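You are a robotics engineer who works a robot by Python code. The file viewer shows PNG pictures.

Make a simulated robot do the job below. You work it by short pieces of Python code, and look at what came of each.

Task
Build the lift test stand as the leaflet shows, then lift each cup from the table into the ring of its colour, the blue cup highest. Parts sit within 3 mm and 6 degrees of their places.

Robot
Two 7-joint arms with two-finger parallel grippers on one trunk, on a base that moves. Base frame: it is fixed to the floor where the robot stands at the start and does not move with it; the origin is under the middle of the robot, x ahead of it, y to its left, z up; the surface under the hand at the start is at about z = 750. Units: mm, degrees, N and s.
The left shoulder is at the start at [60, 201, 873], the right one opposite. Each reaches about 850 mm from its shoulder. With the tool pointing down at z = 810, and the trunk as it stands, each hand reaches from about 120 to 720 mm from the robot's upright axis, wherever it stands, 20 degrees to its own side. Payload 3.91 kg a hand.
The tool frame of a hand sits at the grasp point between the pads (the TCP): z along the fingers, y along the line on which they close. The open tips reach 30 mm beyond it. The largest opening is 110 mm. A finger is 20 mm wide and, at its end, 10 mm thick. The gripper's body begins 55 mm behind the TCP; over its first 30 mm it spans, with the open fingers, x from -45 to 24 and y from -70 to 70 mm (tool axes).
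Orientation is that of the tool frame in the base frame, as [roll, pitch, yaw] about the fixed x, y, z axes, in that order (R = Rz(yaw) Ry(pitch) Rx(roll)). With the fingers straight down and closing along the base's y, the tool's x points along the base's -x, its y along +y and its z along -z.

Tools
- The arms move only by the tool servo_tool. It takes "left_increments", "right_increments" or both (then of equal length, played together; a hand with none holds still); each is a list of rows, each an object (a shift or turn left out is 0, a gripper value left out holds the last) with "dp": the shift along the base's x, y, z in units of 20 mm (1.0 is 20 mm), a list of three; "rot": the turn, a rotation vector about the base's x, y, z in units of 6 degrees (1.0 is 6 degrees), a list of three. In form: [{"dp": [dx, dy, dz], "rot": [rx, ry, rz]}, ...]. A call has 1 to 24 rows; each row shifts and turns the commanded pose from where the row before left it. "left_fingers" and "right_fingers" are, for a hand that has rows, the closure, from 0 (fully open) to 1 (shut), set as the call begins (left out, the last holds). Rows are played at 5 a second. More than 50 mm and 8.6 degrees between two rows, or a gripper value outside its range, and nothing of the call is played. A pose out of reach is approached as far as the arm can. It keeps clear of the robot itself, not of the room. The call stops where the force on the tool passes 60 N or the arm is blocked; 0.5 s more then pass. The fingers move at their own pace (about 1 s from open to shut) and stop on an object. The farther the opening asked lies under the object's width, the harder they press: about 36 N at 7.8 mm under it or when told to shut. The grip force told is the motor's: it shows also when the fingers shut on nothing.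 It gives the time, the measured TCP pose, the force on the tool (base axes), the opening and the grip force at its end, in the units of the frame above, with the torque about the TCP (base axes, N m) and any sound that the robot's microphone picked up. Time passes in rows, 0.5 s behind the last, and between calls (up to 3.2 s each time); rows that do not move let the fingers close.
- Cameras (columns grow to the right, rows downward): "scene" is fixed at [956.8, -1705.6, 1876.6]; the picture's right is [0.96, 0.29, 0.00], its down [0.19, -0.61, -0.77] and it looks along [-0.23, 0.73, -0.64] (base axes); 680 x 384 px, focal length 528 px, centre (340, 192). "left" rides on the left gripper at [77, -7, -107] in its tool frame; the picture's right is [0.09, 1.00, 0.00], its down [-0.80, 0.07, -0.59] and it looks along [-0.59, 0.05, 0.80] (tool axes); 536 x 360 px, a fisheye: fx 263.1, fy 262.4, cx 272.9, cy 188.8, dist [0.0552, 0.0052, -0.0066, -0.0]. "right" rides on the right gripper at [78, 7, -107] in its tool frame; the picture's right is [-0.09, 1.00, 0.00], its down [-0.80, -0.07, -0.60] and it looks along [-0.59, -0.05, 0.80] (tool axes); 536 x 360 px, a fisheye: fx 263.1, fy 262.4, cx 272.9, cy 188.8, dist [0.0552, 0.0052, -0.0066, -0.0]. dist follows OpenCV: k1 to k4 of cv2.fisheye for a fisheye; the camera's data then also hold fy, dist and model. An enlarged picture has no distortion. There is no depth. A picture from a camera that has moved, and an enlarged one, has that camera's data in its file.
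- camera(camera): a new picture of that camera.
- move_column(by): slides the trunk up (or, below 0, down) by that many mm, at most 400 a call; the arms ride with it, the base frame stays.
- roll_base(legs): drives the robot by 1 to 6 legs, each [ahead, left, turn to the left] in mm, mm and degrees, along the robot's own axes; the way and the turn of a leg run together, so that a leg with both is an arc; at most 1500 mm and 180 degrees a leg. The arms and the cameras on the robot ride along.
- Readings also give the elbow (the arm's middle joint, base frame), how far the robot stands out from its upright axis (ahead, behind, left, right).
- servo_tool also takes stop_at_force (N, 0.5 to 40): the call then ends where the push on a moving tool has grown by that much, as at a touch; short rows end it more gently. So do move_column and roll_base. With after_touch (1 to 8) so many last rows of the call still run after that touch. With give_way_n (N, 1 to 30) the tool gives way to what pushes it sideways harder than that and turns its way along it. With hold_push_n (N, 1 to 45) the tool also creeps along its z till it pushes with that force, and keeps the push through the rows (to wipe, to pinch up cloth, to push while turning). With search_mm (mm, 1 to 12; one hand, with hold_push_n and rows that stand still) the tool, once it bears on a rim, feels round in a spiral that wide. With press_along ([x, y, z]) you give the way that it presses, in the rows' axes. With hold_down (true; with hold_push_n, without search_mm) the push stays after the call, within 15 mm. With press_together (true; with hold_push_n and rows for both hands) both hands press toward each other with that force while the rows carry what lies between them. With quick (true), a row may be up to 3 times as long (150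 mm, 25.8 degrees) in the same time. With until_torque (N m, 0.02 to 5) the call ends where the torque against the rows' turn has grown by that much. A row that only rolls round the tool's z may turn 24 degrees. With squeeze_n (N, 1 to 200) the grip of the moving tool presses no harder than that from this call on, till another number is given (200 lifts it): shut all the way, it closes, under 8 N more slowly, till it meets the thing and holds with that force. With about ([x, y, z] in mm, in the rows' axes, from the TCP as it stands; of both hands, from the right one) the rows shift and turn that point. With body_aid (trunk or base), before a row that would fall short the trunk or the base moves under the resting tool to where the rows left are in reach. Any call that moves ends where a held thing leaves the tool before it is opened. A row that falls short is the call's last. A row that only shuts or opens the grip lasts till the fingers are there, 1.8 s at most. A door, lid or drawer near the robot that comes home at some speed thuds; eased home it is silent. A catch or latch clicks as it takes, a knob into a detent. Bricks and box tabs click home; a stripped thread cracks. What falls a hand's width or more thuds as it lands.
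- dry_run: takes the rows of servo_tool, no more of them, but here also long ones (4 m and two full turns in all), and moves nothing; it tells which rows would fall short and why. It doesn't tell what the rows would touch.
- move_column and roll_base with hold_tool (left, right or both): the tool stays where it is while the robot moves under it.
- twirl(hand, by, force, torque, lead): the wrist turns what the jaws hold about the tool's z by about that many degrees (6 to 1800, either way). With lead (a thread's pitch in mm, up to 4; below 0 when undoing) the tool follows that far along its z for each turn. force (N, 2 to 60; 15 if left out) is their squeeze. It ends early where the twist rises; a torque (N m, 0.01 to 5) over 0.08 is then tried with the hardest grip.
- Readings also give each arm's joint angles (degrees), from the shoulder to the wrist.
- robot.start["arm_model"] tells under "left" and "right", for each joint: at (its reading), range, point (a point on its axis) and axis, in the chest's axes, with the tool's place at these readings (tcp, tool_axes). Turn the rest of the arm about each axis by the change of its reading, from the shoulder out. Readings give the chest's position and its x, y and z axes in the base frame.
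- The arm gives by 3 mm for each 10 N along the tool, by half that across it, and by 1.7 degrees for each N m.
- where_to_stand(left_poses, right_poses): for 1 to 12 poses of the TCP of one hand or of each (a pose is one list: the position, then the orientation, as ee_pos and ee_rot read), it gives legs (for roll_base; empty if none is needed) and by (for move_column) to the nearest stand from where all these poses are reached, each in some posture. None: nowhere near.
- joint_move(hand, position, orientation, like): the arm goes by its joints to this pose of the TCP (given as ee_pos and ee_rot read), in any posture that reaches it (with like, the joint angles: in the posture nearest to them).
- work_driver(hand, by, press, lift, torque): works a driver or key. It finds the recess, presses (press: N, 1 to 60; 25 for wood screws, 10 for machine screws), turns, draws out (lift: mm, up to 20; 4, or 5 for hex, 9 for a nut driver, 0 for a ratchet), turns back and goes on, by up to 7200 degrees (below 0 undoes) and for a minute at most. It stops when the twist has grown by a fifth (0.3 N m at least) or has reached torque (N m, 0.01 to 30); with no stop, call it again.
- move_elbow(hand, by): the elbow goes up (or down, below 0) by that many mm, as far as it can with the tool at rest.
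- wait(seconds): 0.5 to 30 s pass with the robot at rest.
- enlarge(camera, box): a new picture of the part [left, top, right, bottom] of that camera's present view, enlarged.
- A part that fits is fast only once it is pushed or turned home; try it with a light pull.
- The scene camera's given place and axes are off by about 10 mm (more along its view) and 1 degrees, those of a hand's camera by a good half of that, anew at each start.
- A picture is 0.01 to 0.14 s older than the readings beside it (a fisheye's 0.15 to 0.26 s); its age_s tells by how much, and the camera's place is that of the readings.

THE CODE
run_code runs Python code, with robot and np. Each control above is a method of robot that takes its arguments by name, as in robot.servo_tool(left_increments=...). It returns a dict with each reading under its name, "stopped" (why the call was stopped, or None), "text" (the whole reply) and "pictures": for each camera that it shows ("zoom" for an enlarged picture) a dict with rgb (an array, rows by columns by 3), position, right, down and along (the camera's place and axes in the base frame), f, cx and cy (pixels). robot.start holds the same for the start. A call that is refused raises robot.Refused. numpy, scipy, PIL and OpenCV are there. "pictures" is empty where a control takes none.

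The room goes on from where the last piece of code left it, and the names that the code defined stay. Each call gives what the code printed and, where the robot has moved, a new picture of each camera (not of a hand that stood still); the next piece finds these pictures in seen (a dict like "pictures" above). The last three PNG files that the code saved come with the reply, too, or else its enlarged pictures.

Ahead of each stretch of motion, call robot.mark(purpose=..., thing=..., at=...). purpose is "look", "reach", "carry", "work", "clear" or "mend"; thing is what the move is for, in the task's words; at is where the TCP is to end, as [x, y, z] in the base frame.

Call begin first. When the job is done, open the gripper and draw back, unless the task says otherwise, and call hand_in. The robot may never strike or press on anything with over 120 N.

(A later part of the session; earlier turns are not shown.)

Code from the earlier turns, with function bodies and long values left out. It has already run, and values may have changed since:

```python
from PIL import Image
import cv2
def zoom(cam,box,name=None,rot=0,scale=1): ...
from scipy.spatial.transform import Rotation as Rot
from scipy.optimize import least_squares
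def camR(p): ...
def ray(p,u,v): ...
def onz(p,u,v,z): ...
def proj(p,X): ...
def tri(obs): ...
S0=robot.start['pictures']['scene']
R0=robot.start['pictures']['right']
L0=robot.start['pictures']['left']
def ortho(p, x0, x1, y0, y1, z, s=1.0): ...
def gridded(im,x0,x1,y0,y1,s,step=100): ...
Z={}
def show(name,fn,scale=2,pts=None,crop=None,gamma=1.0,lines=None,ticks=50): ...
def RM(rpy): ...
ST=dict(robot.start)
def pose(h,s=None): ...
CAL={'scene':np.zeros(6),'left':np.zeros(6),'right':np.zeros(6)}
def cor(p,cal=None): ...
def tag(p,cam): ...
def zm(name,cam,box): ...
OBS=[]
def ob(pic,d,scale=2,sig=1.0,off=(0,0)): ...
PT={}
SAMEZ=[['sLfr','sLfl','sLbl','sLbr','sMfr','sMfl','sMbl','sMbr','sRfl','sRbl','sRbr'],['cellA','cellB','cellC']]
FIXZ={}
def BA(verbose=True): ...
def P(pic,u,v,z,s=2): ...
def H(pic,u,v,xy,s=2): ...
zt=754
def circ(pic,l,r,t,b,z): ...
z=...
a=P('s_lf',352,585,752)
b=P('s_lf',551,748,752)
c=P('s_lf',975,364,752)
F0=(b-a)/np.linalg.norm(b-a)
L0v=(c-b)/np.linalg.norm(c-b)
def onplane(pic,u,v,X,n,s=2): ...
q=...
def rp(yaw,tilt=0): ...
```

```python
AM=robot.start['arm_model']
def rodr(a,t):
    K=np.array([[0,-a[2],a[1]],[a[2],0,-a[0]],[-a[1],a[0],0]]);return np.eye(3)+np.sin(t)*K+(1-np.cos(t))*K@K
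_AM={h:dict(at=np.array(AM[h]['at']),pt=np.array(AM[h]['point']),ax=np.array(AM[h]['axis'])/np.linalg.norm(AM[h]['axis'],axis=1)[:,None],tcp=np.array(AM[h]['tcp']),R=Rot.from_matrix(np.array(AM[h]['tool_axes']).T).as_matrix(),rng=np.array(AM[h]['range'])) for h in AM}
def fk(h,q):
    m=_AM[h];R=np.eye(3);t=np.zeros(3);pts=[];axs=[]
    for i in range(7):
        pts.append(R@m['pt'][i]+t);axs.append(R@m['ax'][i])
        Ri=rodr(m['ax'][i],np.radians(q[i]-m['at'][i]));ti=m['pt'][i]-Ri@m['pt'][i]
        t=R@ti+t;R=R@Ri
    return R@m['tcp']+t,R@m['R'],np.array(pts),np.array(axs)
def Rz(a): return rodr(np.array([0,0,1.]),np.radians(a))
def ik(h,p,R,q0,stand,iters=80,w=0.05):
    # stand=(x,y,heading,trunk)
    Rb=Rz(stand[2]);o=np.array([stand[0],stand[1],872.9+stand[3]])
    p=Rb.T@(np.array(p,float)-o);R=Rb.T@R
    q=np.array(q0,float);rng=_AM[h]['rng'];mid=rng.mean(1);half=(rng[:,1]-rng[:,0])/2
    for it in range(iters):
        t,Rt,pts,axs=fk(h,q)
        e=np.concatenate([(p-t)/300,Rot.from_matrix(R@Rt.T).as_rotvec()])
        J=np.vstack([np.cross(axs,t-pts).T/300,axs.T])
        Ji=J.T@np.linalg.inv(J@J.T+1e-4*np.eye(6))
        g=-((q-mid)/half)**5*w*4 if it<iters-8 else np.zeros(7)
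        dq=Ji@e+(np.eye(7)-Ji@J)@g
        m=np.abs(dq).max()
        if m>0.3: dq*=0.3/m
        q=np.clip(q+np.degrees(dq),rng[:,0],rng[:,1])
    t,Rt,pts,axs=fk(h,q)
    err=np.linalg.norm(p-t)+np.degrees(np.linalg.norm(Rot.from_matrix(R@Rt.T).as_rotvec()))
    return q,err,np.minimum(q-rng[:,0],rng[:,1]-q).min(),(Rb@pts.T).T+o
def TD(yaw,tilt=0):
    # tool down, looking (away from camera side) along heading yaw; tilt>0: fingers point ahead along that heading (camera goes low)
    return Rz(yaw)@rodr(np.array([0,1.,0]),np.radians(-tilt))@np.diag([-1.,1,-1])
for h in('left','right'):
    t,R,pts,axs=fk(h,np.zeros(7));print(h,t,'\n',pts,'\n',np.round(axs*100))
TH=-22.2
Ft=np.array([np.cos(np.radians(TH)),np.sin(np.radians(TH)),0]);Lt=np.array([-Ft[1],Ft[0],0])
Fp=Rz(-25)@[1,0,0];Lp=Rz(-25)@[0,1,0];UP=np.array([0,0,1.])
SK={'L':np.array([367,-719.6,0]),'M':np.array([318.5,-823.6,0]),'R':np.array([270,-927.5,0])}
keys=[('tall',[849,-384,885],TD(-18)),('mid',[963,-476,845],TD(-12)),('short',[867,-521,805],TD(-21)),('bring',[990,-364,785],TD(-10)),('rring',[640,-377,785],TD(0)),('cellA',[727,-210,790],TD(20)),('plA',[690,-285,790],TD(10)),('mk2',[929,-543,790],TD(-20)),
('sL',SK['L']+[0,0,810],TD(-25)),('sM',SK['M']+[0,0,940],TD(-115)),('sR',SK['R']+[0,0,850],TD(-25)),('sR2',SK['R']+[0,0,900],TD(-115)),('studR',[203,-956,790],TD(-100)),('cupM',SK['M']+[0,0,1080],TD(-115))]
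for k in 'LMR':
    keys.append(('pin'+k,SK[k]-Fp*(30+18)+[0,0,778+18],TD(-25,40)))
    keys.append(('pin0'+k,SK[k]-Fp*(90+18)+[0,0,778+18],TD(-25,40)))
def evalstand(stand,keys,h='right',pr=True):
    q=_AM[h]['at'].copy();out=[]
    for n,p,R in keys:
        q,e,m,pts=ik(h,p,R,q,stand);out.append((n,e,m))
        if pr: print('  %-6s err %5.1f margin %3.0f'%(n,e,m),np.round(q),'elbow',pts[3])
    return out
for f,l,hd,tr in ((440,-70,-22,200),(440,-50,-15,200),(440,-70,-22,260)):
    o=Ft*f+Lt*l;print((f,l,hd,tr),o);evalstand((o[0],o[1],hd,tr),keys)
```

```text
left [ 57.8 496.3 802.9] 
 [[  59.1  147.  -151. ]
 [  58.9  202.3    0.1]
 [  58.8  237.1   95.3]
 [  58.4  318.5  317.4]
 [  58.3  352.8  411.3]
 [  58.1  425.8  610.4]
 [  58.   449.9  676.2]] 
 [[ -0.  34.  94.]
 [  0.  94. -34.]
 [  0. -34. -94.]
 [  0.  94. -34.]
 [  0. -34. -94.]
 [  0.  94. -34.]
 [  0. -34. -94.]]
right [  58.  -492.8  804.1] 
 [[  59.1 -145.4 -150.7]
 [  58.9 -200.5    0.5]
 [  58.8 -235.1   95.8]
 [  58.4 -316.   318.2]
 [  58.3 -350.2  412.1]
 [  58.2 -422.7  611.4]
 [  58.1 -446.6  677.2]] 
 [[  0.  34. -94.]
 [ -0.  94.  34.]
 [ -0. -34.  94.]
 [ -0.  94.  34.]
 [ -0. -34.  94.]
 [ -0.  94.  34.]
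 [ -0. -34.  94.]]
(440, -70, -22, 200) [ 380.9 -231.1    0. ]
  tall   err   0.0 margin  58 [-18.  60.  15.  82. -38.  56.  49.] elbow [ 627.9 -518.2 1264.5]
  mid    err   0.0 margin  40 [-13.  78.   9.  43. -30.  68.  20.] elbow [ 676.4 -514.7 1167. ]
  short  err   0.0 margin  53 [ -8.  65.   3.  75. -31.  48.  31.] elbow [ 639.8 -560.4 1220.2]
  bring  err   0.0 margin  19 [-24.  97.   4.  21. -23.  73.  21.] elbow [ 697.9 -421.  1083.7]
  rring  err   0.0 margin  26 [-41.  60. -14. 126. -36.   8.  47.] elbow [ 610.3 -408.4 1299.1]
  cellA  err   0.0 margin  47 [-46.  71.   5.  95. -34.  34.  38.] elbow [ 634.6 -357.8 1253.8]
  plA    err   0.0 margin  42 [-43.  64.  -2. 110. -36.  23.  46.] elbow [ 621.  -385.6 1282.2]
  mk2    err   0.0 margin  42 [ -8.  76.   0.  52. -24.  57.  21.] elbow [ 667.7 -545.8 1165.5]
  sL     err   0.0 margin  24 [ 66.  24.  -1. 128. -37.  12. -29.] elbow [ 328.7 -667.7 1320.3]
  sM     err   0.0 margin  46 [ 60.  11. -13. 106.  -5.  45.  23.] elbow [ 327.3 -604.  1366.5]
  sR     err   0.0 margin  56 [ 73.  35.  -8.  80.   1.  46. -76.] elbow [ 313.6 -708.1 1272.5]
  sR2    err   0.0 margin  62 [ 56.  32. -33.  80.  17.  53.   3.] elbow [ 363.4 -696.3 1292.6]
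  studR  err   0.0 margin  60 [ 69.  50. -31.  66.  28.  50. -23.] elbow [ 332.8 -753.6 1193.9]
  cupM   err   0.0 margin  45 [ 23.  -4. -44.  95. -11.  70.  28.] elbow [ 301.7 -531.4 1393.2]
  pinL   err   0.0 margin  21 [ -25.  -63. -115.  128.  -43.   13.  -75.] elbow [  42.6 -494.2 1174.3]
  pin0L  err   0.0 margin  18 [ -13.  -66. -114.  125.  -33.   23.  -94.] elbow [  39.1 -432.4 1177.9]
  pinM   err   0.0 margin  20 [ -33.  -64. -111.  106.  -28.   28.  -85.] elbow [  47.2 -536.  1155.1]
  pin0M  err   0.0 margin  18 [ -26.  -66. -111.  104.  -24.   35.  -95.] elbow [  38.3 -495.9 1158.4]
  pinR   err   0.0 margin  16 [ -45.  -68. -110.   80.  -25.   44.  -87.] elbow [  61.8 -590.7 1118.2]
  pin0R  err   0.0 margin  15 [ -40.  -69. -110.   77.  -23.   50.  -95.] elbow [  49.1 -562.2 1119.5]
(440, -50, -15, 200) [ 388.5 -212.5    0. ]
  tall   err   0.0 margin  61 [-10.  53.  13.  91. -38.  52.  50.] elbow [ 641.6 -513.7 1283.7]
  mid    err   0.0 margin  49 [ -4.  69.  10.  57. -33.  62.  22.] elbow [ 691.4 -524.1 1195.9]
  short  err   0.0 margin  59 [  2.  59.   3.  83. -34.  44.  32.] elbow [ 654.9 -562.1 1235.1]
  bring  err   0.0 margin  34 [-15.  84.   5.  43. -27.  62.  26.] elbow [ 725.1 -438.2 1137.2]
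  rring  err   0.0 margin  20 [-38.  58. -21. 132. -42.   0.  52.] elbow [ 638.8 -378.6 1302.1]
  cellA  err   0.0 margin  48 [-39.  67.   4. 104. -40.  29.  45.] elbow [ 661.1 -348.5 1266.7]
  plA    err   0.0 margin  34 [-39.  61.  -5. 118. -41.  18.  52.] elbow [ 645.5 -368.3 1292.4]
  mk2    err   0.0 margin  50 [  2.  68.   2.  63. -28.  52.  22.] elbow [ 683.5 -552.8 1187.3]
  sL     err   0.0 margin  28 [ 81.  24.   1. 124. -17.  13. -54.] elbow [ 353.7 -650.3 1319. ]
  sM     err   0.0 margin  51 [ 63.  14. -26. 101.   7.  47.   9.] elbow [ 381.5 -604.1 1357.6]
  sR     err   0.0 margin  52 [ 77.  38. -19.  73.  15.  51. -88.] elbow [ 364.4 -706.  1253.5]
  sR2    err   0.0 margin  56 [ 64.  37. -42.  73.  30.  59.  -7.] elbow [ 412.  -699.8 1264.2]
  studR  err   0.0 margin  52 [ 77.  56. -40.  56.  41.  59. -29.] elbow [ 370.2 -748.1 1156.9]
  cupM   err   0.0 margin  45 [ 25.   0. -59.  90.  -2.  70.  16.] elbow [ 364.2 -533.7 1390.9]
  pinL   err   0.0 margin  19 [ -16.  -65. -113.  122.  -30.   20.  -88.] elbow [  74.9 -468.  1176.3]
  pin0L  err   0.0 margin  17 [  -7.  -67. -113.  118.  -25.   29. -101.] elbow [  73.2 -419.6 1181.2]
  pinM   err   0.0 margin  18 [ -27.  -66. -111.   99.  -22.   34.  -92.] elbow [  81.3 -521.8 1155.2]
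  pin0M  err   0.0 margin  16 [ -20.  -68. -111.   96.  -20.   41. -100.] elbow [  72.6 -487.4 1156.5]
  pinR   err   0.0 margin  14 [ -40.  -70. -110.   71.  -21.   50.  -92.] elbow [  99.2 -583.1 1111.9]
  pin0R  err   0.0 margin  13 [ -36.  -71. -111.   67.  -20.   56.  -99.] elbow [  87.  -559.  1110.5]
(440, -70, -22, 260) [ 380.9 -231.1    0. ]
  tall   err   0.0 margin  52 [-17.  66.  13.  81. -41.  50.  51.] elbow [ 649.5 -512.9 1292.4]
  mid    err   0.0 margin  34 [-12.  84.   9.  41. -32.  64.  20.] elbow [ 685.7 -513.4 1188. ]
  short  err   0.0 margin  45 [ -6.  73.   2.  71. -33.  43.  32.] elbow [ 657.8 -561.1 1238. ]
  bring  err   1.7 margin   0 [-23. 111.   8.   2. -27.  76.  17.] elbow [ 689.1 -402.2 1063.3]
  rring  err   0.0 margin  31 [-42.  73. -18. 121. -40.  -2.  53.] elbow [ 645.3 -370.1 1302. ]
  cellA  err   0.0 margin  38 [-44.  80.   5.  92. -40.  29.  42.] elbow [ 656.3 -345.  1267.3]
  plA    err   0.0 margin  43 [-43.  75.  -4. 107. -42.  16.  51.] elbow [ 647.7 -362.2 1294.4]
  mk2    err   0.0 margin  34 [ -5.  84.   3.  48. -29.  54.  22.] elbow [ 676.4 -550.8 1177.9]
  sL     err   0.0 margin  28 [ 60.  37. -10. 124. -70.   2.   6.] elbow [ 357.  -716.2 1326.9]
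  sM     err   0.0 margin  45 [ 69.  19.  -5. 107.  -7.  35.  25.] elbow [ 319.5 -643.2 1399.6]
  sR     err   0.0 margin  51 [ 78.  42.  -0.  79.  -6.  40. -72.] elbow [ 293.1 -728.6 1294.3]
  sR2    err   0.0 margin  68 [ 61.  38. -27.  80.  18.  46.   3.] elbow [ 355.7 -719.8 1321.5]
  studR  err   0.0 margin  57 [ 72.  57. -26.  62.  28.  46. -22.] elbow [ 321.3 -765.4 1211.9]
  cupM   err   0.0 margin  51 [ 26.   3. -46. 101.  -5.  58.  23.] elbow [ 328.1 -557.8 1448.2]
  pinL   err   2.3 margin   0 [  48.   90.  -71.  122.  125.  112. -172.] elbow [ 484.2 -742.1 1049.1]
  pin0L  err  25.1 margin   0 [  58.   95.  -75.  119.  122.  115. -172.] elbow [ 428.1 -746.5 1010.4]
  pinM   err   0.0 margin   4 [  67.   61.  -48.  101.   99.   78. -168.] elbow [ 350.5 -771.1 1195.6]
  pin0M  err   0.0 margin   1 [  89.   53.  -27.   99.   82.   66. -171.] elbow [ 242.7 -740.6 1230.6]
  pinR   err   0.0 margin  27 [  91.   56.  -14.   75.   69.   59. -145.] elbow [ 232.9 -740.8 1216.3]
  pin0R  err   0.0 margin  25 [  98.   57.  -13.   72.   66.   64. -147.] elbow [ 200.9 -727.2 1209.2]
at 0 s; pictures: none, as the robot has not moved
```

```python
def TU(yaw,b): return TD(yaw,b)@Rz(180)   # camera on the upper / forward side
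def T2W(f,l,z=0): return Ft*f+Lt*l+UP*z
def W2T(X): X=np.array(X,float);return np.array([X@Ft,X@Lt,X[2]])
for f,l,hd,tr in ((435,-25,-22,230),(420,-25,-32,230)):
    o=T2W(f,l);stand=(o[0],o[1],hd,tr);print((f,l,hd,tr),o)
    evalstand(stand,keys[:14])
    for b in (45,35):
        ks=[('sR',SK['R']+[0,0,900],TD(-115))]
        for k in 'RML':
            ks.append(('pin'+k,SK[k]-Fp*(30+18)+[0,0,778+18],TU(-25,b)))
            ks.append(('pin0'+k,SK[k]-Fp*(90+18)+[0,0,778+18],TU(-25,b)))
        print(' b',b);evalstand(stand,ks)
```

```text
(435, -25, -22, 230) [ 393.3 -187.5    0. ]
  tall   err   0.0 margin  59 [-13.  59.  13.  86. -40.  51.  46.] elbow [ 636.7 -498.6 1287.9]
  mid    err   0.0 margin  40 [ -8.  78.   9.  46. -32.  64.  17.] elbow [ 683.5 -499.6 1186.6]
  short  err   0.0 margin  51 [ -2.  67.   3.  74. -33.  45.  27.] elbow [ 648.1 -544.5 1231.1]
  bring  err   0.0 margin  24 [-19.  94.   4.  30. -25.  65.  20.] elbow [ 710.1 -411.2 1119.6]
  rring  err   0.0 margin  25 [-37.  65. -21. 127. -39.  -1.  43.] elbow [ 645.4 -372.  1302. ]
  cellA  err   0.0 margin  46 [-43.  72.   1. 101. -38.  26.  38.] elbow [ 655.4 -326.2 1275.6]
  plA    err   0.0 margin  38 [-41.  67.  -7. 114. -40.  14.  45.] elbow [ 645.7 -348.1 1297.4]
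  mk2    err   0.0 margin  40 [ -2.  78.   2.  52. -27.  55.  17.] elbow [ 674.3 -530.8 1174.8]
  sL     err   0.0 margin  34 [ 72.  31.   2. 118. -34.  14. -35.] elbow [ 328.3 -653.2 1317.5]
  sM     err   0.0 margin  56 [ 62.  20. -15.  96.   0.  45.  18.] elbow [ 346.7 -605.8 1366.7]
  sR     err   0.0 margin  54 [ 75.  44.  -6.  66.   1.  50. -76.] elbow [ 316.9 -692.5 1254.8]
  sR2    err   0.0 margin  58 [ 62.  41. -30.  67.  20.  57.   3.] elbow [ 368.2 -685.9 1276.3]
  studR  err   0.0 margin  45 [ 74.  60. -29.  47.  28.  57. -18.] elbow [ 327.  -724.8 1163.9]
  cupM   err   0.0 margin  48 [ 32.   8. -45.  88.   1.  67.  17.] elbow [ 359.6 -540.1 1408.6]
 b 45
  sR     err   0.0 margin  58 [ 60.  42. -34.  67.  23.  57.   1.] elbow [ 377.4 -687.7 1273.2]
  pinR   err   0.0 margin  41 [ 88.  59. -24.  63.  76.  72.  41.] elbow [ 259.8 -707.6 1167. ]
  pin0R  err   0.0 margin  36 [ 93.  61. -26.  60.  76.  78.  39.] elbow [ 232.8 -698.8 1154.6]
  pinM   err   0.0 margin  46 [ 82.  51. -27.  93.  84.  69.  19.] elbow [ 286.8 -702.6 1215.3]
  pin0M  err   0.0 margin  40 [ 88.  53. -30.  90.  81.  75.  17.] elbow [ 259.6 -698.4 1201.7]
  pinL   err   0.0 margin  36 [ 80.  48. -28. 116.  92.  68.  -2.] elbow [ 295.5 -699.7 1228.8]
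  pin0L  err   0.0 margin  39 [ 87.  51. -32. 113.  86.  74.  -4.] elbow [ 266.  -697.  1212.6]
 b 35
  sR     err   0.0 margin  58 [ 60.  42. -34.  67.  23.  57.   1.] elbow [ 377.4 -687.7 1273.2]
  pinR   err   0.0 margin  47 [ 82.  56. -29.  66.  72.  66.  45.] elbow [ 287.5 -712.5 1183.6]
  pin0R  err   0.0 margin  42 [ 87.  58. -32.  64.  73.  72.  41.] elbow [ 262.3 -707.5 1171.6]
  pinM   err   0.0 margin  54 [ 75.  48. -32.  96.  81.  60.  24.] elbow [ 317.  -702.4 1233.5]
  pin0M  err   0.0 margin  48 [ 81.  50. -35.  94.  80.  67.  20.] elbow [ 291.7 -702.5 1219.1]
  pinL   err   0.0 margin  33 [ 73.  45. -32. 119.  94.  58.   1.] elbow [ 327.9 -695.8 1251.8]
  pin0L  err   0.0 margin  35 [ 79.  48. -37. 117.  89.  65.  -2.] elbow [ 300.4 -698.8 1233.8]
(420, -25, -32, 230) [ 379.4 -181.8    0. ]
  tall   err   0.0 margin  49 [-21.  69.  15.  72. -38.  57.  40.] elbow [ 606.1 -482.5 1259.4]
  mid    err   0.0 margin   5 [-20.  99.  12.   7. -31.  82.   6.] elbow [ 655.9 -442.2 1093.2]
  short  err   0.0 margin  41 [-11.  77.   5.  58. -31.  54.  22.] elbow [ 616.  -524.7 1195.3]
  bring  err  42.0 margin   0 [-28. 110.   1.   2. -15.  80.   8.] elbow [ 656.2 -377.6 1045.4]
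  rring  err   0.0 margin  34 [-39.  66. -15. 118. -26.   8.  25.] elbow [ 598.8 -396.4 1298.7]
  cellA  err   0.0 margin  42 [-50.  76.   0.  92. -26.  30.  23.] elbow [ 612.5 -316.3 1265.1]
  plA    err   0.0 margin  47 [-46.  71.  -6. 105. -27.  20.  28.] elbow [ 604.9 -352.  1287.7]
  mk2    err   0.0 margin  22 [-13.  94.  -3.  24. -18.  68.   9.] elbow [ 644.4 -488.2 1110.5]
  sL     err   0.0 margin  37 [ 48.  35.  -5. 115. -34.  17. -27.] elbow [ 310.9 -647.7 1313.4]
  sM     err   0.0 margin  58 [ 43.  24. -17.  94.  -5.  46.  28.] elbow [ 305.  -599.9 1362.1]
  sR     err   0.0 margin  63 [ 63.  46.   1.  65. -12.  52. -64.] elbow [ 265.3 -682.8 1248.5]
  sR2    err   0.0 margin  59 [ 51.  42. -21.  65.   6.  56.  16.] elbow [ 310.5 -671.7 1279. ]
  studR  err   0.0 margin  45 [ 63.  60. -17.  47.  10.  55.  -6.] elbow [ 273.7 -710.  1173.5]
  cupM   err   0.0 margin  47 [ 27.  12. -30.  86.  -6.  68.  29.] elbow [ 298.7 -535.8 1404. ]
 b 45
  sR     err   0.0 margin  59 [ 49.  43. -24.  65.   9.  56.  14.] elbow [ 318.6 -672.4 1278. ]
  pinR   err   0.0 margin  52 [ 77.  56. -14.  67.  68.  61.  44.] elbow [ 206.3 -689.1 1186.7]
  pin0R  err   0.0 margin  47 [ 81.  57. -19.  66.  69.  68.  40.] elbow [ 187.7 -683.2 1179.5]
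  pinM   err   0.0 margin  55 [ 72.  48. -18.  97.  81.  57.  21.] elbow [ 228.2 -679.7 1234.8]
  pin0M  err   0.0 margin  51 [ 77.  49. -23.  95.  79.  64.  18.] elbow [ 209.6 -676.9 1226.1]
  pinL   err   0.0 margin  33 [ 70.  46. -19. 119.  96.  55.  -4.] elbow [ 236.3 -676.2 1247.5]
  pin0L  err   0.0 margin  34 [ 75.  47. -25. 118.  89.  63.  -5.] elbow [ 214.7 -674.  1237.1]
 b 35
  sR     err   0.0 margin  59 [ 49.  43. -24.  65.   9.  56.  14.] elbow [ 318.6 -672.4 1278. ]
  pinR   err   0.0 margin  58 [ 71.  54. -18.  69.  62.  55.  50.] elbow [ 231.5 -692.5 1204.1]
  pin0R  err   0.0 margin  54 [ 75.  54. -24.  69.  65.  61.  45.] elbow [ 214.1 -688.7 1197.9]
  pinM   err   0.0 margin  54 [ 66.  45. -21.  98.  77.  47.  27.] elbow [ 252.6 -677.1 1254.5]
  pin0M  err   0.0 margin  54 [ 70.  46. -27.  98.  76.  55.  23.] elbow [ 236.4 -676.8 1246.3]
  pinL   err   0.0 margin  31 [ 64.  42. -21. 121.  97.  44.   0.] elbow [ 262.  -669.6 1272. ]
  pin0L  err   0.0 margin  31 [ 69.  43. -28. 121.  91.  52.  -2.] elbow [ 242.7 -670.6 1261.9]
at 0 s; pictures: none, as the robot has not moved
```

```python
def upd(r,pr=True):
    for k,v in r.items():
        if k not in('pictures','text'): ST[k]=v
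    if pr:
        print('t',r.get('time_s'),'stopped',r['stopped'])
    return r
def rep(*hs):
    for h in hs or ('right',):
        print(h,'pos',ST[h+'_ee_pos'],'rot',ST[h+'_ee_rot'],'F',ST[h+'_force'],'M',ST[h+'_moment'],'gap',ST[h+'_finger_gap'],'grip',ST[h+'_grasp_force'],'q',ST[h+'_joint angles'])
    print('base',ST['robot x, y, heading'],'chest',ST['chest position'])
robot.mark(purpose='reach',thing='posts on the parts tray',at=[521,-686,1257])
r=upd(robot.move_column(by=230));print(r['text'])
tgt=np.array([393.3+0.9,-187.5-0.4,0]);th=-21.8
v=Rz(0.2-th/2)@tgt/np.sinc(np.radians(th/2)/np.pi);print(v)
r=upd(robot.roll_base(legs=[[round(v[0],1),round(v[1],1),th]]));print(r['text'])
```

```text
t 3.3 stopped None
time_s: 3.3
left_ee_pos: [443.8, -50.9, 1311.5]
left_ee_rot: [180.0, -0.1, 180.0]
left_force: [0.2, 0.4, -0.3]
left_moment: [0.02, -0.03, -0.05]
left_finger_gap: 110.2
left_grasp_force: 0.0
left_joint angles: [-46.7, 43.1, -5.5, 36.1, -12.0, 114.2, 38.6]
left_elbow: [217.1, 128.0, 1390.4]
right_ee_pos: [304.9, -414.5, 1256.6]
right_ee_rot: [179.9, -0.1, -180.0]
right_force: [-0.1, 0.8, -0.3]
right_moment: [-0.02, -0.02, 0.01]
right_finger_gap: 110.0
right_grasp_force: 0.0
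right_joint angles: [18.8, -8.0, 1.5, 83.5, -19.0, 97.9, -21.1]
right_elbow: [14.5, -305.4, 1420.7]
trunk travel left (down, up): [-547.0, 43.0]
robot x, y, heading: [-0.9, 0.4, -0.2]
stands out: [496.0, 287.0, 298.0, 485.0]
chest position: [1.7, -2.2, 1100.7]
chest axes: [[1.0, 0.0, -0.0014], [0.0, 1.0, 0.0012], [0.0014, -0.0012, 1.0]]
[ 425.6 -109.1    0. ]
t 6.1 stopped None
time_s: 6.1
left_ee_pos: [800.8, -398.6, 1312.7]
left_ee_rot: [179.9, 0.1, 158.4]
left_force: [0.2, 0.5, 0.5]
left_moment: [-0.04, -0.02, -0.03]
left_finger_gap: 110.2
left_grasp_force: 0.1
left_joint angles: [-46.8, 42.9, -5.5, 36.3, -12.0, 114.1, 38.6]
left_elbow: [659.0, -152.5, 1392.6]
right_ee_pos: [537.9, -685.1, 1257.3]
right_ee_rot: [179.8, 0.0, 158.4]
right_force: [0.0, -0.2, 0.2]
right_moment: [-0.03, 0.02, 0.02]
right_finger_gap: 110.0
right_grasp_force: 0.0
right_joint angles: [18.8, -8.2, 1.5, 83.6, -19.0, 98.0, -21.1]
right_elbow: [312.2, -476.3, 1418.6]
trunk travel left (down, up): [-545.0, 45.0]
robot x, y, heading: [408.3, -188.4, -21.6]
stands out: [494.0, 287.0, 298.0, 483.0]
chest position: [409.2, -191.1, 1100.1]
chest axes: [[0.9297, -0.3683, -0.0008], [0.3683, 0.9297, 0.0006], [0.0005, -0.0009, 1.0]]
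at 6 s; pictures: scene, right, left
```

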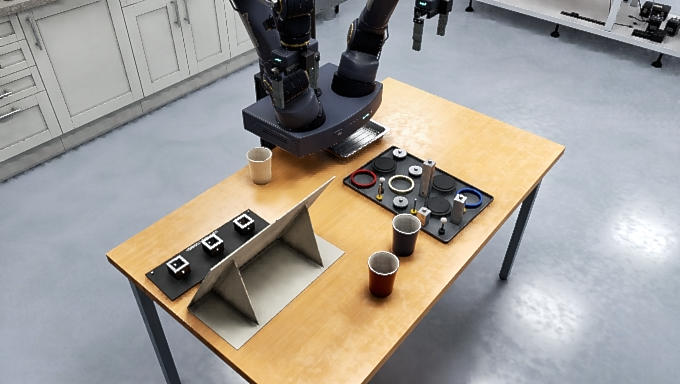

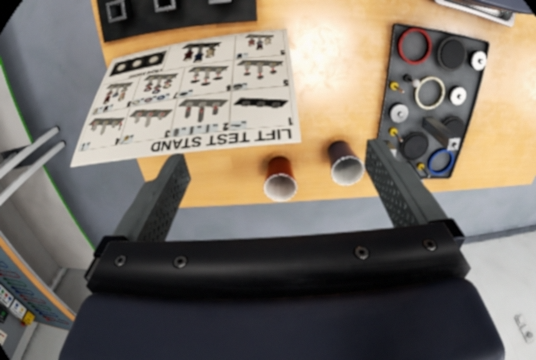

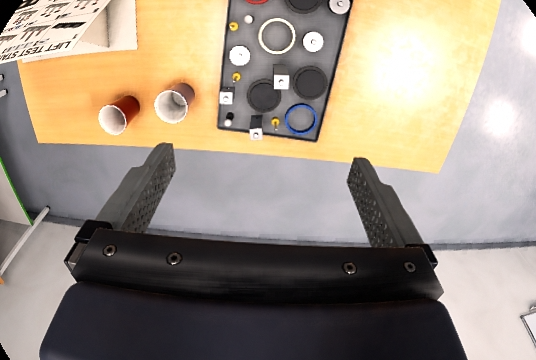

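```python
def rect_leaf(p,s=3.2):
    a=np.array([343.4,-1023,752]);Lv=L0v;top=np.array([482.3,-1078.4,1011.6]);upv=(top-a);upv-=Lv*(upv@Lv);Hh=np.linalg.norm(upv);upv/=Hh
    ls=np.arange(430,-15,-1/s);hs=np.arange(Hh+12,-12,-1/s)
    A,B=np.meshgrid(ls,hs);X=a+A[...,None]*Lv+B[...,None]*upv
    uv=proj(cor(p),X.reshape(-1,3)).reshape(A.shape+(2,)).astype(np.float32)-0.5
    ok=(uv[...,0]>1)&(uv[...,1]>1)&(uv[...,0]<p['rgb'].shape[1]-2)&(uv[...,1]<p['rgb'].shape[0]-2)
    return cv2.remap(p['rgb'],uv[...,0],uv[...,1],cv2.INTER_CUBIC),ok
out=None
for box in ([60,25,310,170],[215,25,305,100],[215,85,305,160],[150,30,235,100],[140,85,235,160],[90,40,175,110],[65,90,160,170]):
    im,ok=rect_leaf(zm('tmp','right',box))
    if out is None: out=im.copy()
    out[ok]=im[ok]
Image.fromarray(out).save('a.png')
zm('r_t','right',[375,15,500,185]);show('r_t','b.png',2,gamma=0.8)
zm('l_t','left',[205,0,355,150]);show('l_t','c.png',2,gamma=0.8)
```

```text
at 6 s; pictures: a.png, b.png, c.png
```

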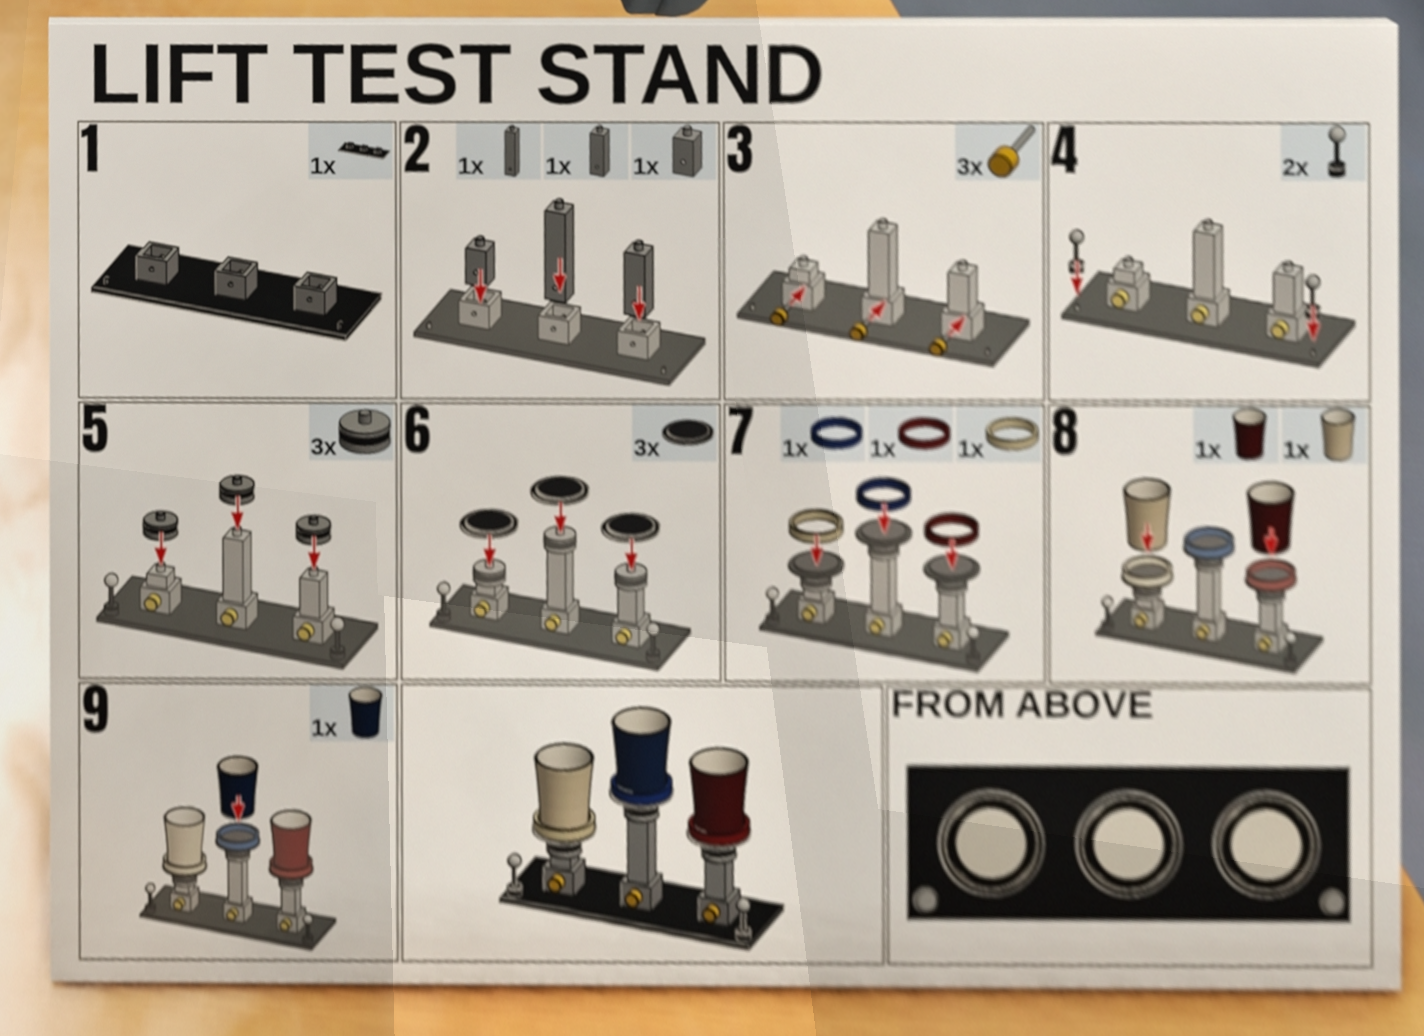

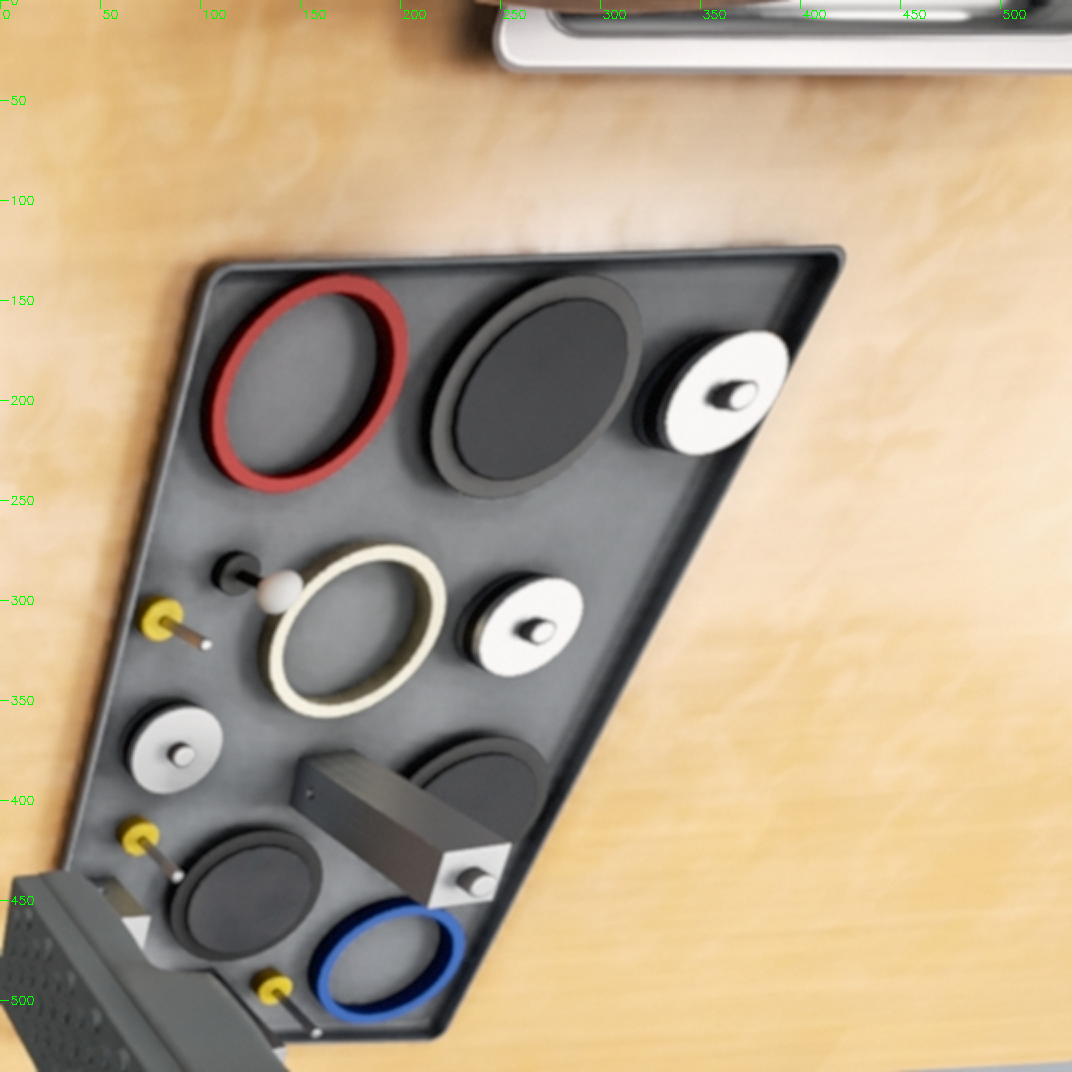

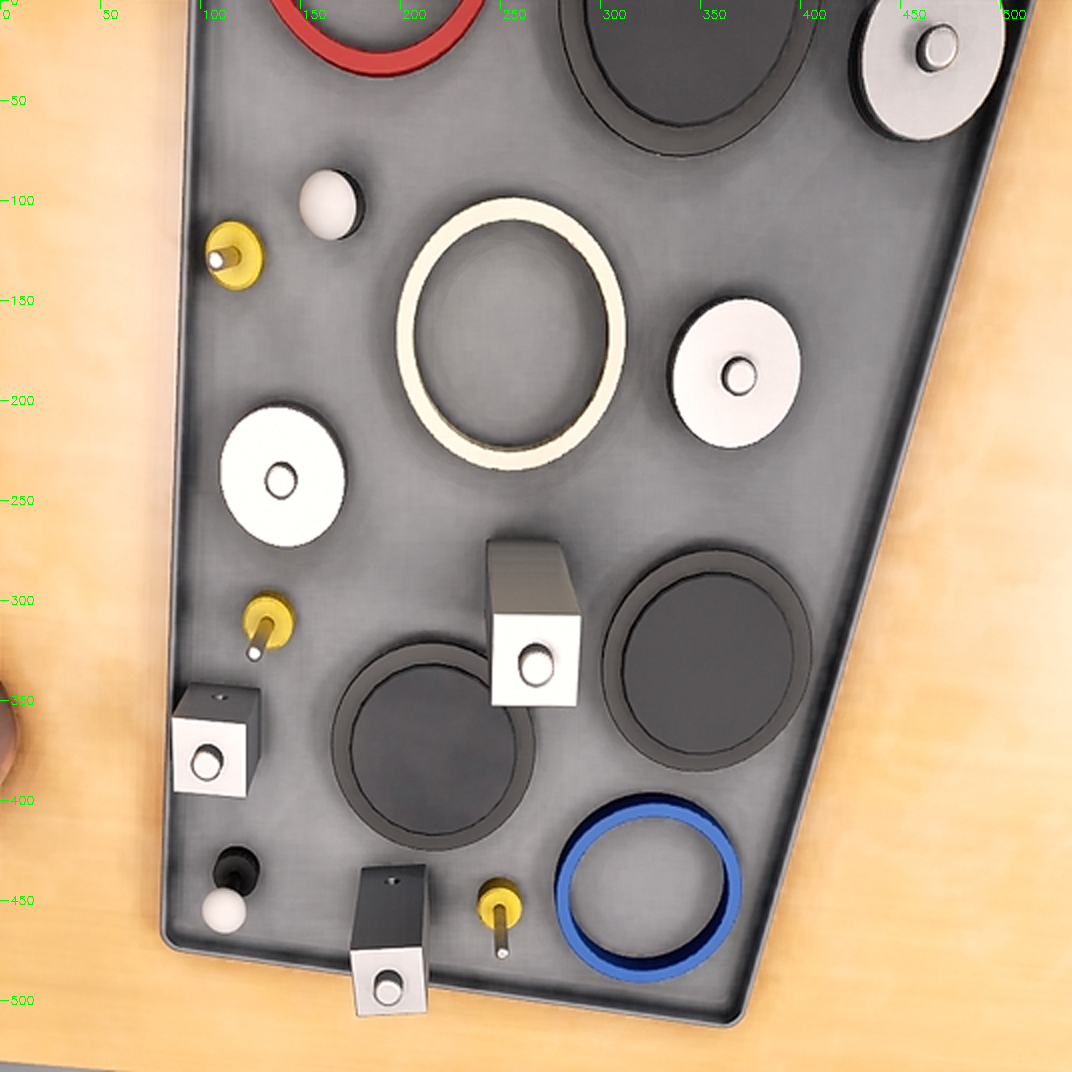

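```python
ob('r_t',dict(cellA=(742,395),cellB=(542,631),cellC=(183,754),pin1=(206,645),pin2=(177,877),pin3=(317,1032),ball1=(280,592),Tfr=(442,852),Tfl=(512,843),Tbl=(494,903),Tbr=(429,907),Tpeg=(482,884)))
ob('l_t',dict(cellA=(940,47),cellB=(740,376),cellC=(281,480),pin1=(216,260),pin2=(254,653),pin3=(502,953),ball1=(328,204),ball2=(224,910),Tfr=(493,614),Tfl=(580,615),Tbl=(576,705),Tbr=(492,705),Tpeg=(537,667),Sfr=(172,719),Sfl=(246,723),Sbl=(245,797),Sbr=(174,792),Speg=(206,764),Mfr=(351,949),Mbl=(427,1012),Mbr=(355,1016),Mpeg=(388,990)))
ob('s_t1',dict(Tfr=(1016,279),Tbr=(1116,320),Tbl=(1169,264),Tpeg=(1098,240),pin2=(926,709)))
ob('s_t2',dict(Mfr=(824,237),Mbr=(935,276),Mbl=(977,209),Mpeg=(907,189),Sfr=(387,381),Sbr=(487,432),Sbl=(548,371),Sfl=(451,322),Speg=(472,345),pin2=(365,232),ball2=(701,486)))
SAMEZ+=[['pin1','pin2','pin3'],['ball1','ball2'],['Tfr','Tfl','Tbl','Tbr'],['Sfr','Sfl','Sbl','Sbr'],['Mfr','Mbl','Mbr']]
BA()
zm('r_pl2','right',[95,0,265,45]);show('r_pl2','a.png',2,gamma=0.7)
zm('s_gr2','scene',[270,10,470,125]);show('s_gr2','b.png',2,gamma=0.6)
```

```text
scene [-0.71, 9.89, -7.76, -0.52, 0.39, -0.77] [3.85, 3.2, 3.18, 0.1, 0.13, 0.11]
left [4.16, -2.98, -2.8, 0.1, 0.66, 0.06] [0.55, 0.47, 0.58, 0.14, 0.16, 0.05]
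right [-0.75, 1.26, 0.27, 0.61, -0.28, -0.18] [0.33, 0.46, 0.48, 0.14, 0.09, 0.09]
rms 0.46092621908661374
Mbl [ 981.5 -465.5  846.5] [1.5 1.3 1.3]
Mbr [ 974.7 -494.7  846.6] [1.5 1.3 1.3]
Mfr [ 946.3 -487.6  846.4] [1.4 1.3 1.3]
Mpeg [ 963.5 -476.1  857. ] [1.4 1.3 1.4]
Sbl [ 886.7 -514.6  807.1] [1.4 1.2 1.3]
Sbr [ 876.3 -541.8  807.1] [1.4 1.2 1.3]
Sfl [ 859.8 -503.7  807. ] [1.3 1.2 1.3]
Sfr [ 849.  -531.   807.1] [1.3 1.2 1.3]
Speg [ 867.5 -522.3  817.2] [1.3 1.2 1.4]
Tbl [ 868.3 -375.1  887. ] [1.2 1.1 1.1]
Tbr [ 859.4 -403.   886.9] [1.2 1.1 1.1]
Tfl [ 840.4 -366.5  887. ] [1.1 1.1 1.1]
Tfr [ 831.6 -394.8  887. ] [1.1 1.1 1.1]
Tpeg [ 849.9 -384.5  896.8] [1.1 1.1 1.2]
ball1 [ 711.4 -415.8  805.3] [1.1 1.1 1.2]
ball2 [ 930.  -542.2  805.2] [1.5 1.3 1.2]
cellA [ 727.3 -209.5  784. ] [1.2 1.3 1. ]
cellB [ 800.4 -289.4  783.8] [1.2 1.3 1.1]
cellC [ 785.1 -463.   784. ] [1.2 1.2 1.1]
pfl [ 337.1 -628.7  758.5] [1.1 0.9 1.4]
pin1 [ 715.3 -455.7  817.8] [1.1 1.  1.2]
pin2 [ 833.8 -488.9  817.8] [1.2 1.1 1.2]
pin3 [ 977.2 -431.1  817.8] [1.7 1.4 1.2]
sLbl [ 395.9 -708.6  795.5] [1.2 1.1 1.1]
sLbr [ 377.2 -748.5  795.4] [1.2 1.1 1.1]
sLfl [ 356.1 -689.5  795.4] [1.1 1.  1.1]
sLfr [ 337.8 -730.3  795.4] [1.1 1.1 1.1]
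sMbl [ 347.5 -812.6  795.4] [1.2 1.2 1.1]
sMbr [ 328.7 -852.5  795.4] [1.2 1.3 1.1]
sMfl [ 307.8 -794.   795.4] [1.1 1.2 1.1]
sMfr [ 289.5 -834.3  795.4] [1.2 1.3 1.1]
sRbl [ 298.9 -916.9  795.5] [1.3 1.4 1.2]
sRbr [ 280.7 -955.5  795.2] [1.3 1.5 1.2]
sRfl [ 259.  -898.5  795.5] [1.2 1.4 1.2]
studL [ 346.4 -649.2  767.9] [1.1 1.  1.3]
tc [553.6 361.7 752.1] [1.4 3.1 2.4]
  res r_t Tbl [-0.8 -2.2]
at 6 s; pictures: a.png, b.png
```

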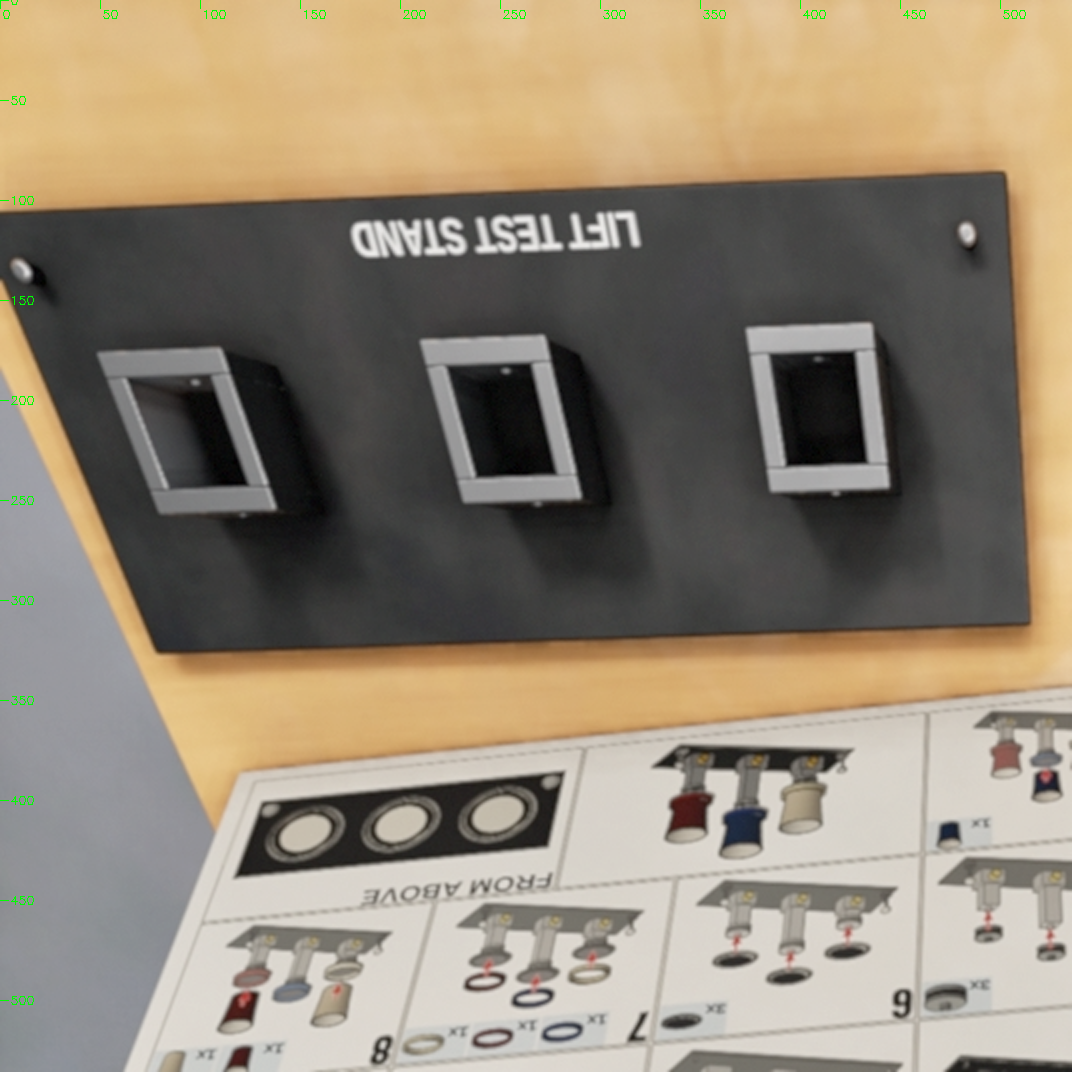

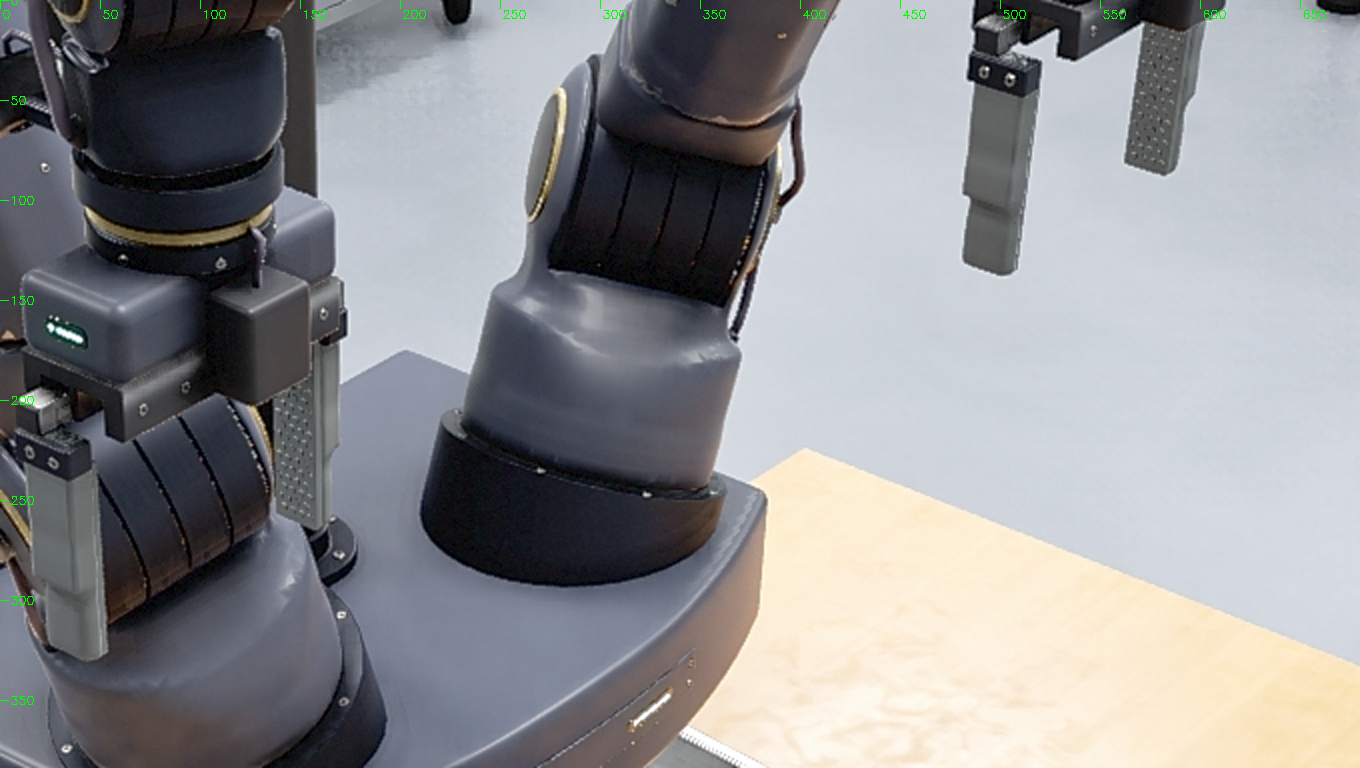

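```python
ob('r_pl2',dict(sLfr=(745,327),sLfl=(872,322),sLbl=(891,490),sLbr=(769,493),sMfr=(419,339),sMfl=(545,335),sMbl=(583,499),sMbr=(462,503),sRfr=(96,352),sRfl=(221,347),sRbl=(277,511),sRbr=(159,514),studL=(967,232),studR=(21,269),pfl=(1004,172),pbr=(157,652)))
ob('s_pl',dict(sRfr=(342,467),studR=(236,533),pbr=(389,746)))
ob('s_gr2',{('left',10,55.1,30):(1124,162),('left',-10,55.1,30):(1169,176),('right',10,55,30):(274,516),('right',-10,55,30):(319,532)},sig=1.5)
SAMEZ[0].append('sRfr');SAMEZ+=[['studL','studR'],['pfl','pbr']]
BA(False)
def sq(n): return np.mean([PT[n+k] for k in('fr','fl','bl','br')],0)
for k in 'LMR': SK[k]=sq('s'+k);print(k,SK[k])
d=SK['L']-SK['R'];YP=np.degrees(np.arctan2(d[1],d[0]))-90;print('plate yaw',YP,np.linalg.norm(d),PT['studL'],PT['studR'],PT['pfl'])
Fp=Rz(YP)@[1,0,0];Lp=Rz(YP)@[0,1,0]
def slerp(A,B,t): return Rot.from_rotvec(Rot.from_matrix(B@A.T).as_rotvec()*t).as_matrix()@A
def lerpP(a,b,t): return (a[0]+(b[0]-a[0])*t,slerp(a[1],b[1],t))
def angd(A,B): return np.degrees(np.linalg.norm(Rot.from_matrix(B@A.T).as_rotvec()))
def dense(start,wps,blend):
    W=[start]+[(np.array(w[0],float),w[1]) for w in wps];out=[W[0]];prev=W[0]
    def line(a,b):
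        n=max(2,int(np.linalg.norm(b[0]-a[0])/1.0+angd(a[1],b[1])/0.3));return [lerpP(a,b,t) for t in np.linspace(0,1,n+1)[1:]]
    for i in range(1,len(W)-1):
        bl=wps[i-1][2] if len(wps[i-1])>2 else blend
        l0=np.linalg.norm(W[i][0]-W[i-1][0]);l1=np.linalg.norm(W[i+1][0]-W[i][0])
        a=lerpP(W[i],W[i-1],min(bl/max(l0,1e-6),0.5 if i>1 else 0.9));b=lerpP(W[i],W[i+1],min(bl/max(l1,1e-6),0.5 if i<len(W)-2 else 0.9))
        out+=line(prev,a)
        out+=[lerpP(lerpP(a,W[i],t),lerpP(W[i],b,t),t) for t in np.linspace(0,1,61)[1:]];prev=b
    return out+line(prev,W[-1])
def timed(D,v=46,w=7.8,acc=0.45,n=None):
    c=np.array([max(np.linalg.norm(b[0]-a[0])/v,angd(a[1],b[1])/w) for a,b in zip(D[:-1],D[1:])]);s=np.concatenate([[0],np.cumsum(c)]);Ltot=s[-1]
    ta=min(1/acc,np.sqrt(Ltot/acc));vm=acc*ta;T=Ltot/vm+ta if Ltot>1e-6 else 1
    n=n or max(1,int(np.ceil(T)))
    out=[]
    for t in np.linspace(0,T,n+1)[1:]:
        x=0.5*acc*t*t if t<ta else (Ltot-0.5*acc*(T-t)**2 if t>T-ta else 0.5*acc*ta*ta+vm*(t-ta))
        i=min(max(np.searchsorted(s,x)-1,0),len(c)-1);out.append(lerpP(D[i],D[i+1],float(np.clip((x-s[i])/max(c[i],1e-9),0,1))))
    out[-1]=D[-1];return out
def torows(start,seq):
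    rows=[];a=start
    for b in seq:
        rows.append({'dp':[round(float(x),4) for x in (b[0]-a[0])/20],'rot':[round(float(x),4) for x in np.degrees(Rot.from_matrix(b[1]@a[1].T).as_rotvec())/6]});a=b
    return rows
def plan(h,wps,blend=80,start=None,**k):
    st=start or pose(h);seq=timed(dense(st,wps,blend),**k);return torows(st,seq),seq
ZR={'dp':[0,0,0],'rot':[0,0,0]}
def clos(gap): return float(np.clip(1-gap/110,0,1))
def play(rows,gaps={},pr=True,**kw):
    n=max(len(r) for r in rows.values());rows={h:r+[ZR]*(n-len(r)) for h,r in rows.items()}
    nc=int(np.ceil(n/24));m=int(np.ceil(n/nc))
    for i in range(0,n,m):
        a={h+'_increments':r[i:i+m] for h,r in rows.items()}
        if i==0: a.update({h+'_fingers':clos(g) for h,g in gaps.items() if g is not None})
        r=upd(robot.servo_tool(**a,**kw),pr)
        global LAST;LAST=r
        extra=[l for l in r['text'].split('\n') if not any(l.startswith(x) for x in('time_s','left_','right_','trunk','robot x','stands','chest'))]
        if extra: print('  ',extra)
        if r['stopped']: break
    return r
def err(h,p,R):
    t,Q=pose(h);print('  err',np.round(t-np.array(p),1),np.round(np.degrees(Rot.from_matrix(Q@R.T).as_rotvec()),2).tolist())
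def go(h,wps,gap=None,blend=80,v=46,w=7.8,acc=0.45,n=None,**kw):
    rows,seq=plan(h,wps,blend,v=v,w=w,acc=acc,n=n);r=play({h:rows},{h:gap},**kw);rep(h);err(h,*seq[-1]);return r
def dry(rows):
    n=max(len(r) for r in rows.values());rows={h:r+[ZR]*(n-len(r)) for h,r in rows.items()}
    k=int(np.ceil(n/24))
    def merge(r):
        out=[]
        for i in range(0,n,k):
            R=np.eye(3)
            for x in r[i:i+k]: R=Rot.from_rotvec(np.radians(np.array(x['rot'])*6)).as_matrix()@R
            out.append({'dp':np.sum([x['dp'] for x in r[i:i+k]],0).tolist(),'rot':(np.degrees(Rot.from_matrix(R).as_rotvec())/6).tolist()})
        return out
    print(n,'rows:',robot.dry_run(**{h+'_increments':merge(r) for h,r in rows.items()})['text'])
def yawof(n):
    a=(PT[n+'br']-PT[n+'fr']);b=PT[n+'bl']-PT[n+'br'];return (np.degrees(np.arctan2(a[1],a[0]))+np.degrees(np.arctan2(b[1],b[0]))-90)/2
Tc=sq('T');print(Tc,yawof('T'),yawof('S'),yawof('M'))
rr,sr=plan('right',[(Tc+[-20,-20,130],TD(-17.7)),(Tc+[0,0,75],TD(-17.7))],blend=50)
PARKL=(T2W(800,260,1100),TD(-50))
rl,sl=plan('left',[PARKL])
print(len(rr),len(rl));dry({'right':rr,'left':rl})
```

```text
scene [-9.07, 3.26, -15.55, -0.77, 0.7, -0.81] [2.26, 1.98, 1.34, 0.07, 0.08, 0.08]
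left [4.71, -3.93, -3.01, -0.28, 0.47, 0.04] [0.45, 0.39, 0.53, 0.09, 0.12, 0.05]
right [-0.42, 0.41, 0.02, 0.36, -0.41, 0.12] [0.31, 0.35, 0.46, 0.11, 0.07, 0.05]
rms 0.6182670621917051
  res r_pl sRbr [-3.7  0. ]
  res r_f1 ('right', -10, -55, 30) [1.  2.2]
  res r_t Tbl [-0.5 -2.6]
  res r_pl2 sRbr [2.2 0.1]
L [ 366.1 -720.1  794.5]
M [ 316.7 -824.1  794.5]
R [ 267.3 -928.1  794.5]
plate yaw -25.421280913898144 230.32849710288204 [ 346.1 -649.5  766.9] [ 199.5 -957.4  766.9] [ 337.3 -629.7  757.6]
[ 851.9 -386.9  888.9] -17.217275906656468 -21.419782891104262 -13.751768117758143
14 11
14 rows: every row is in reach
at 6 s; pictures: scene
```

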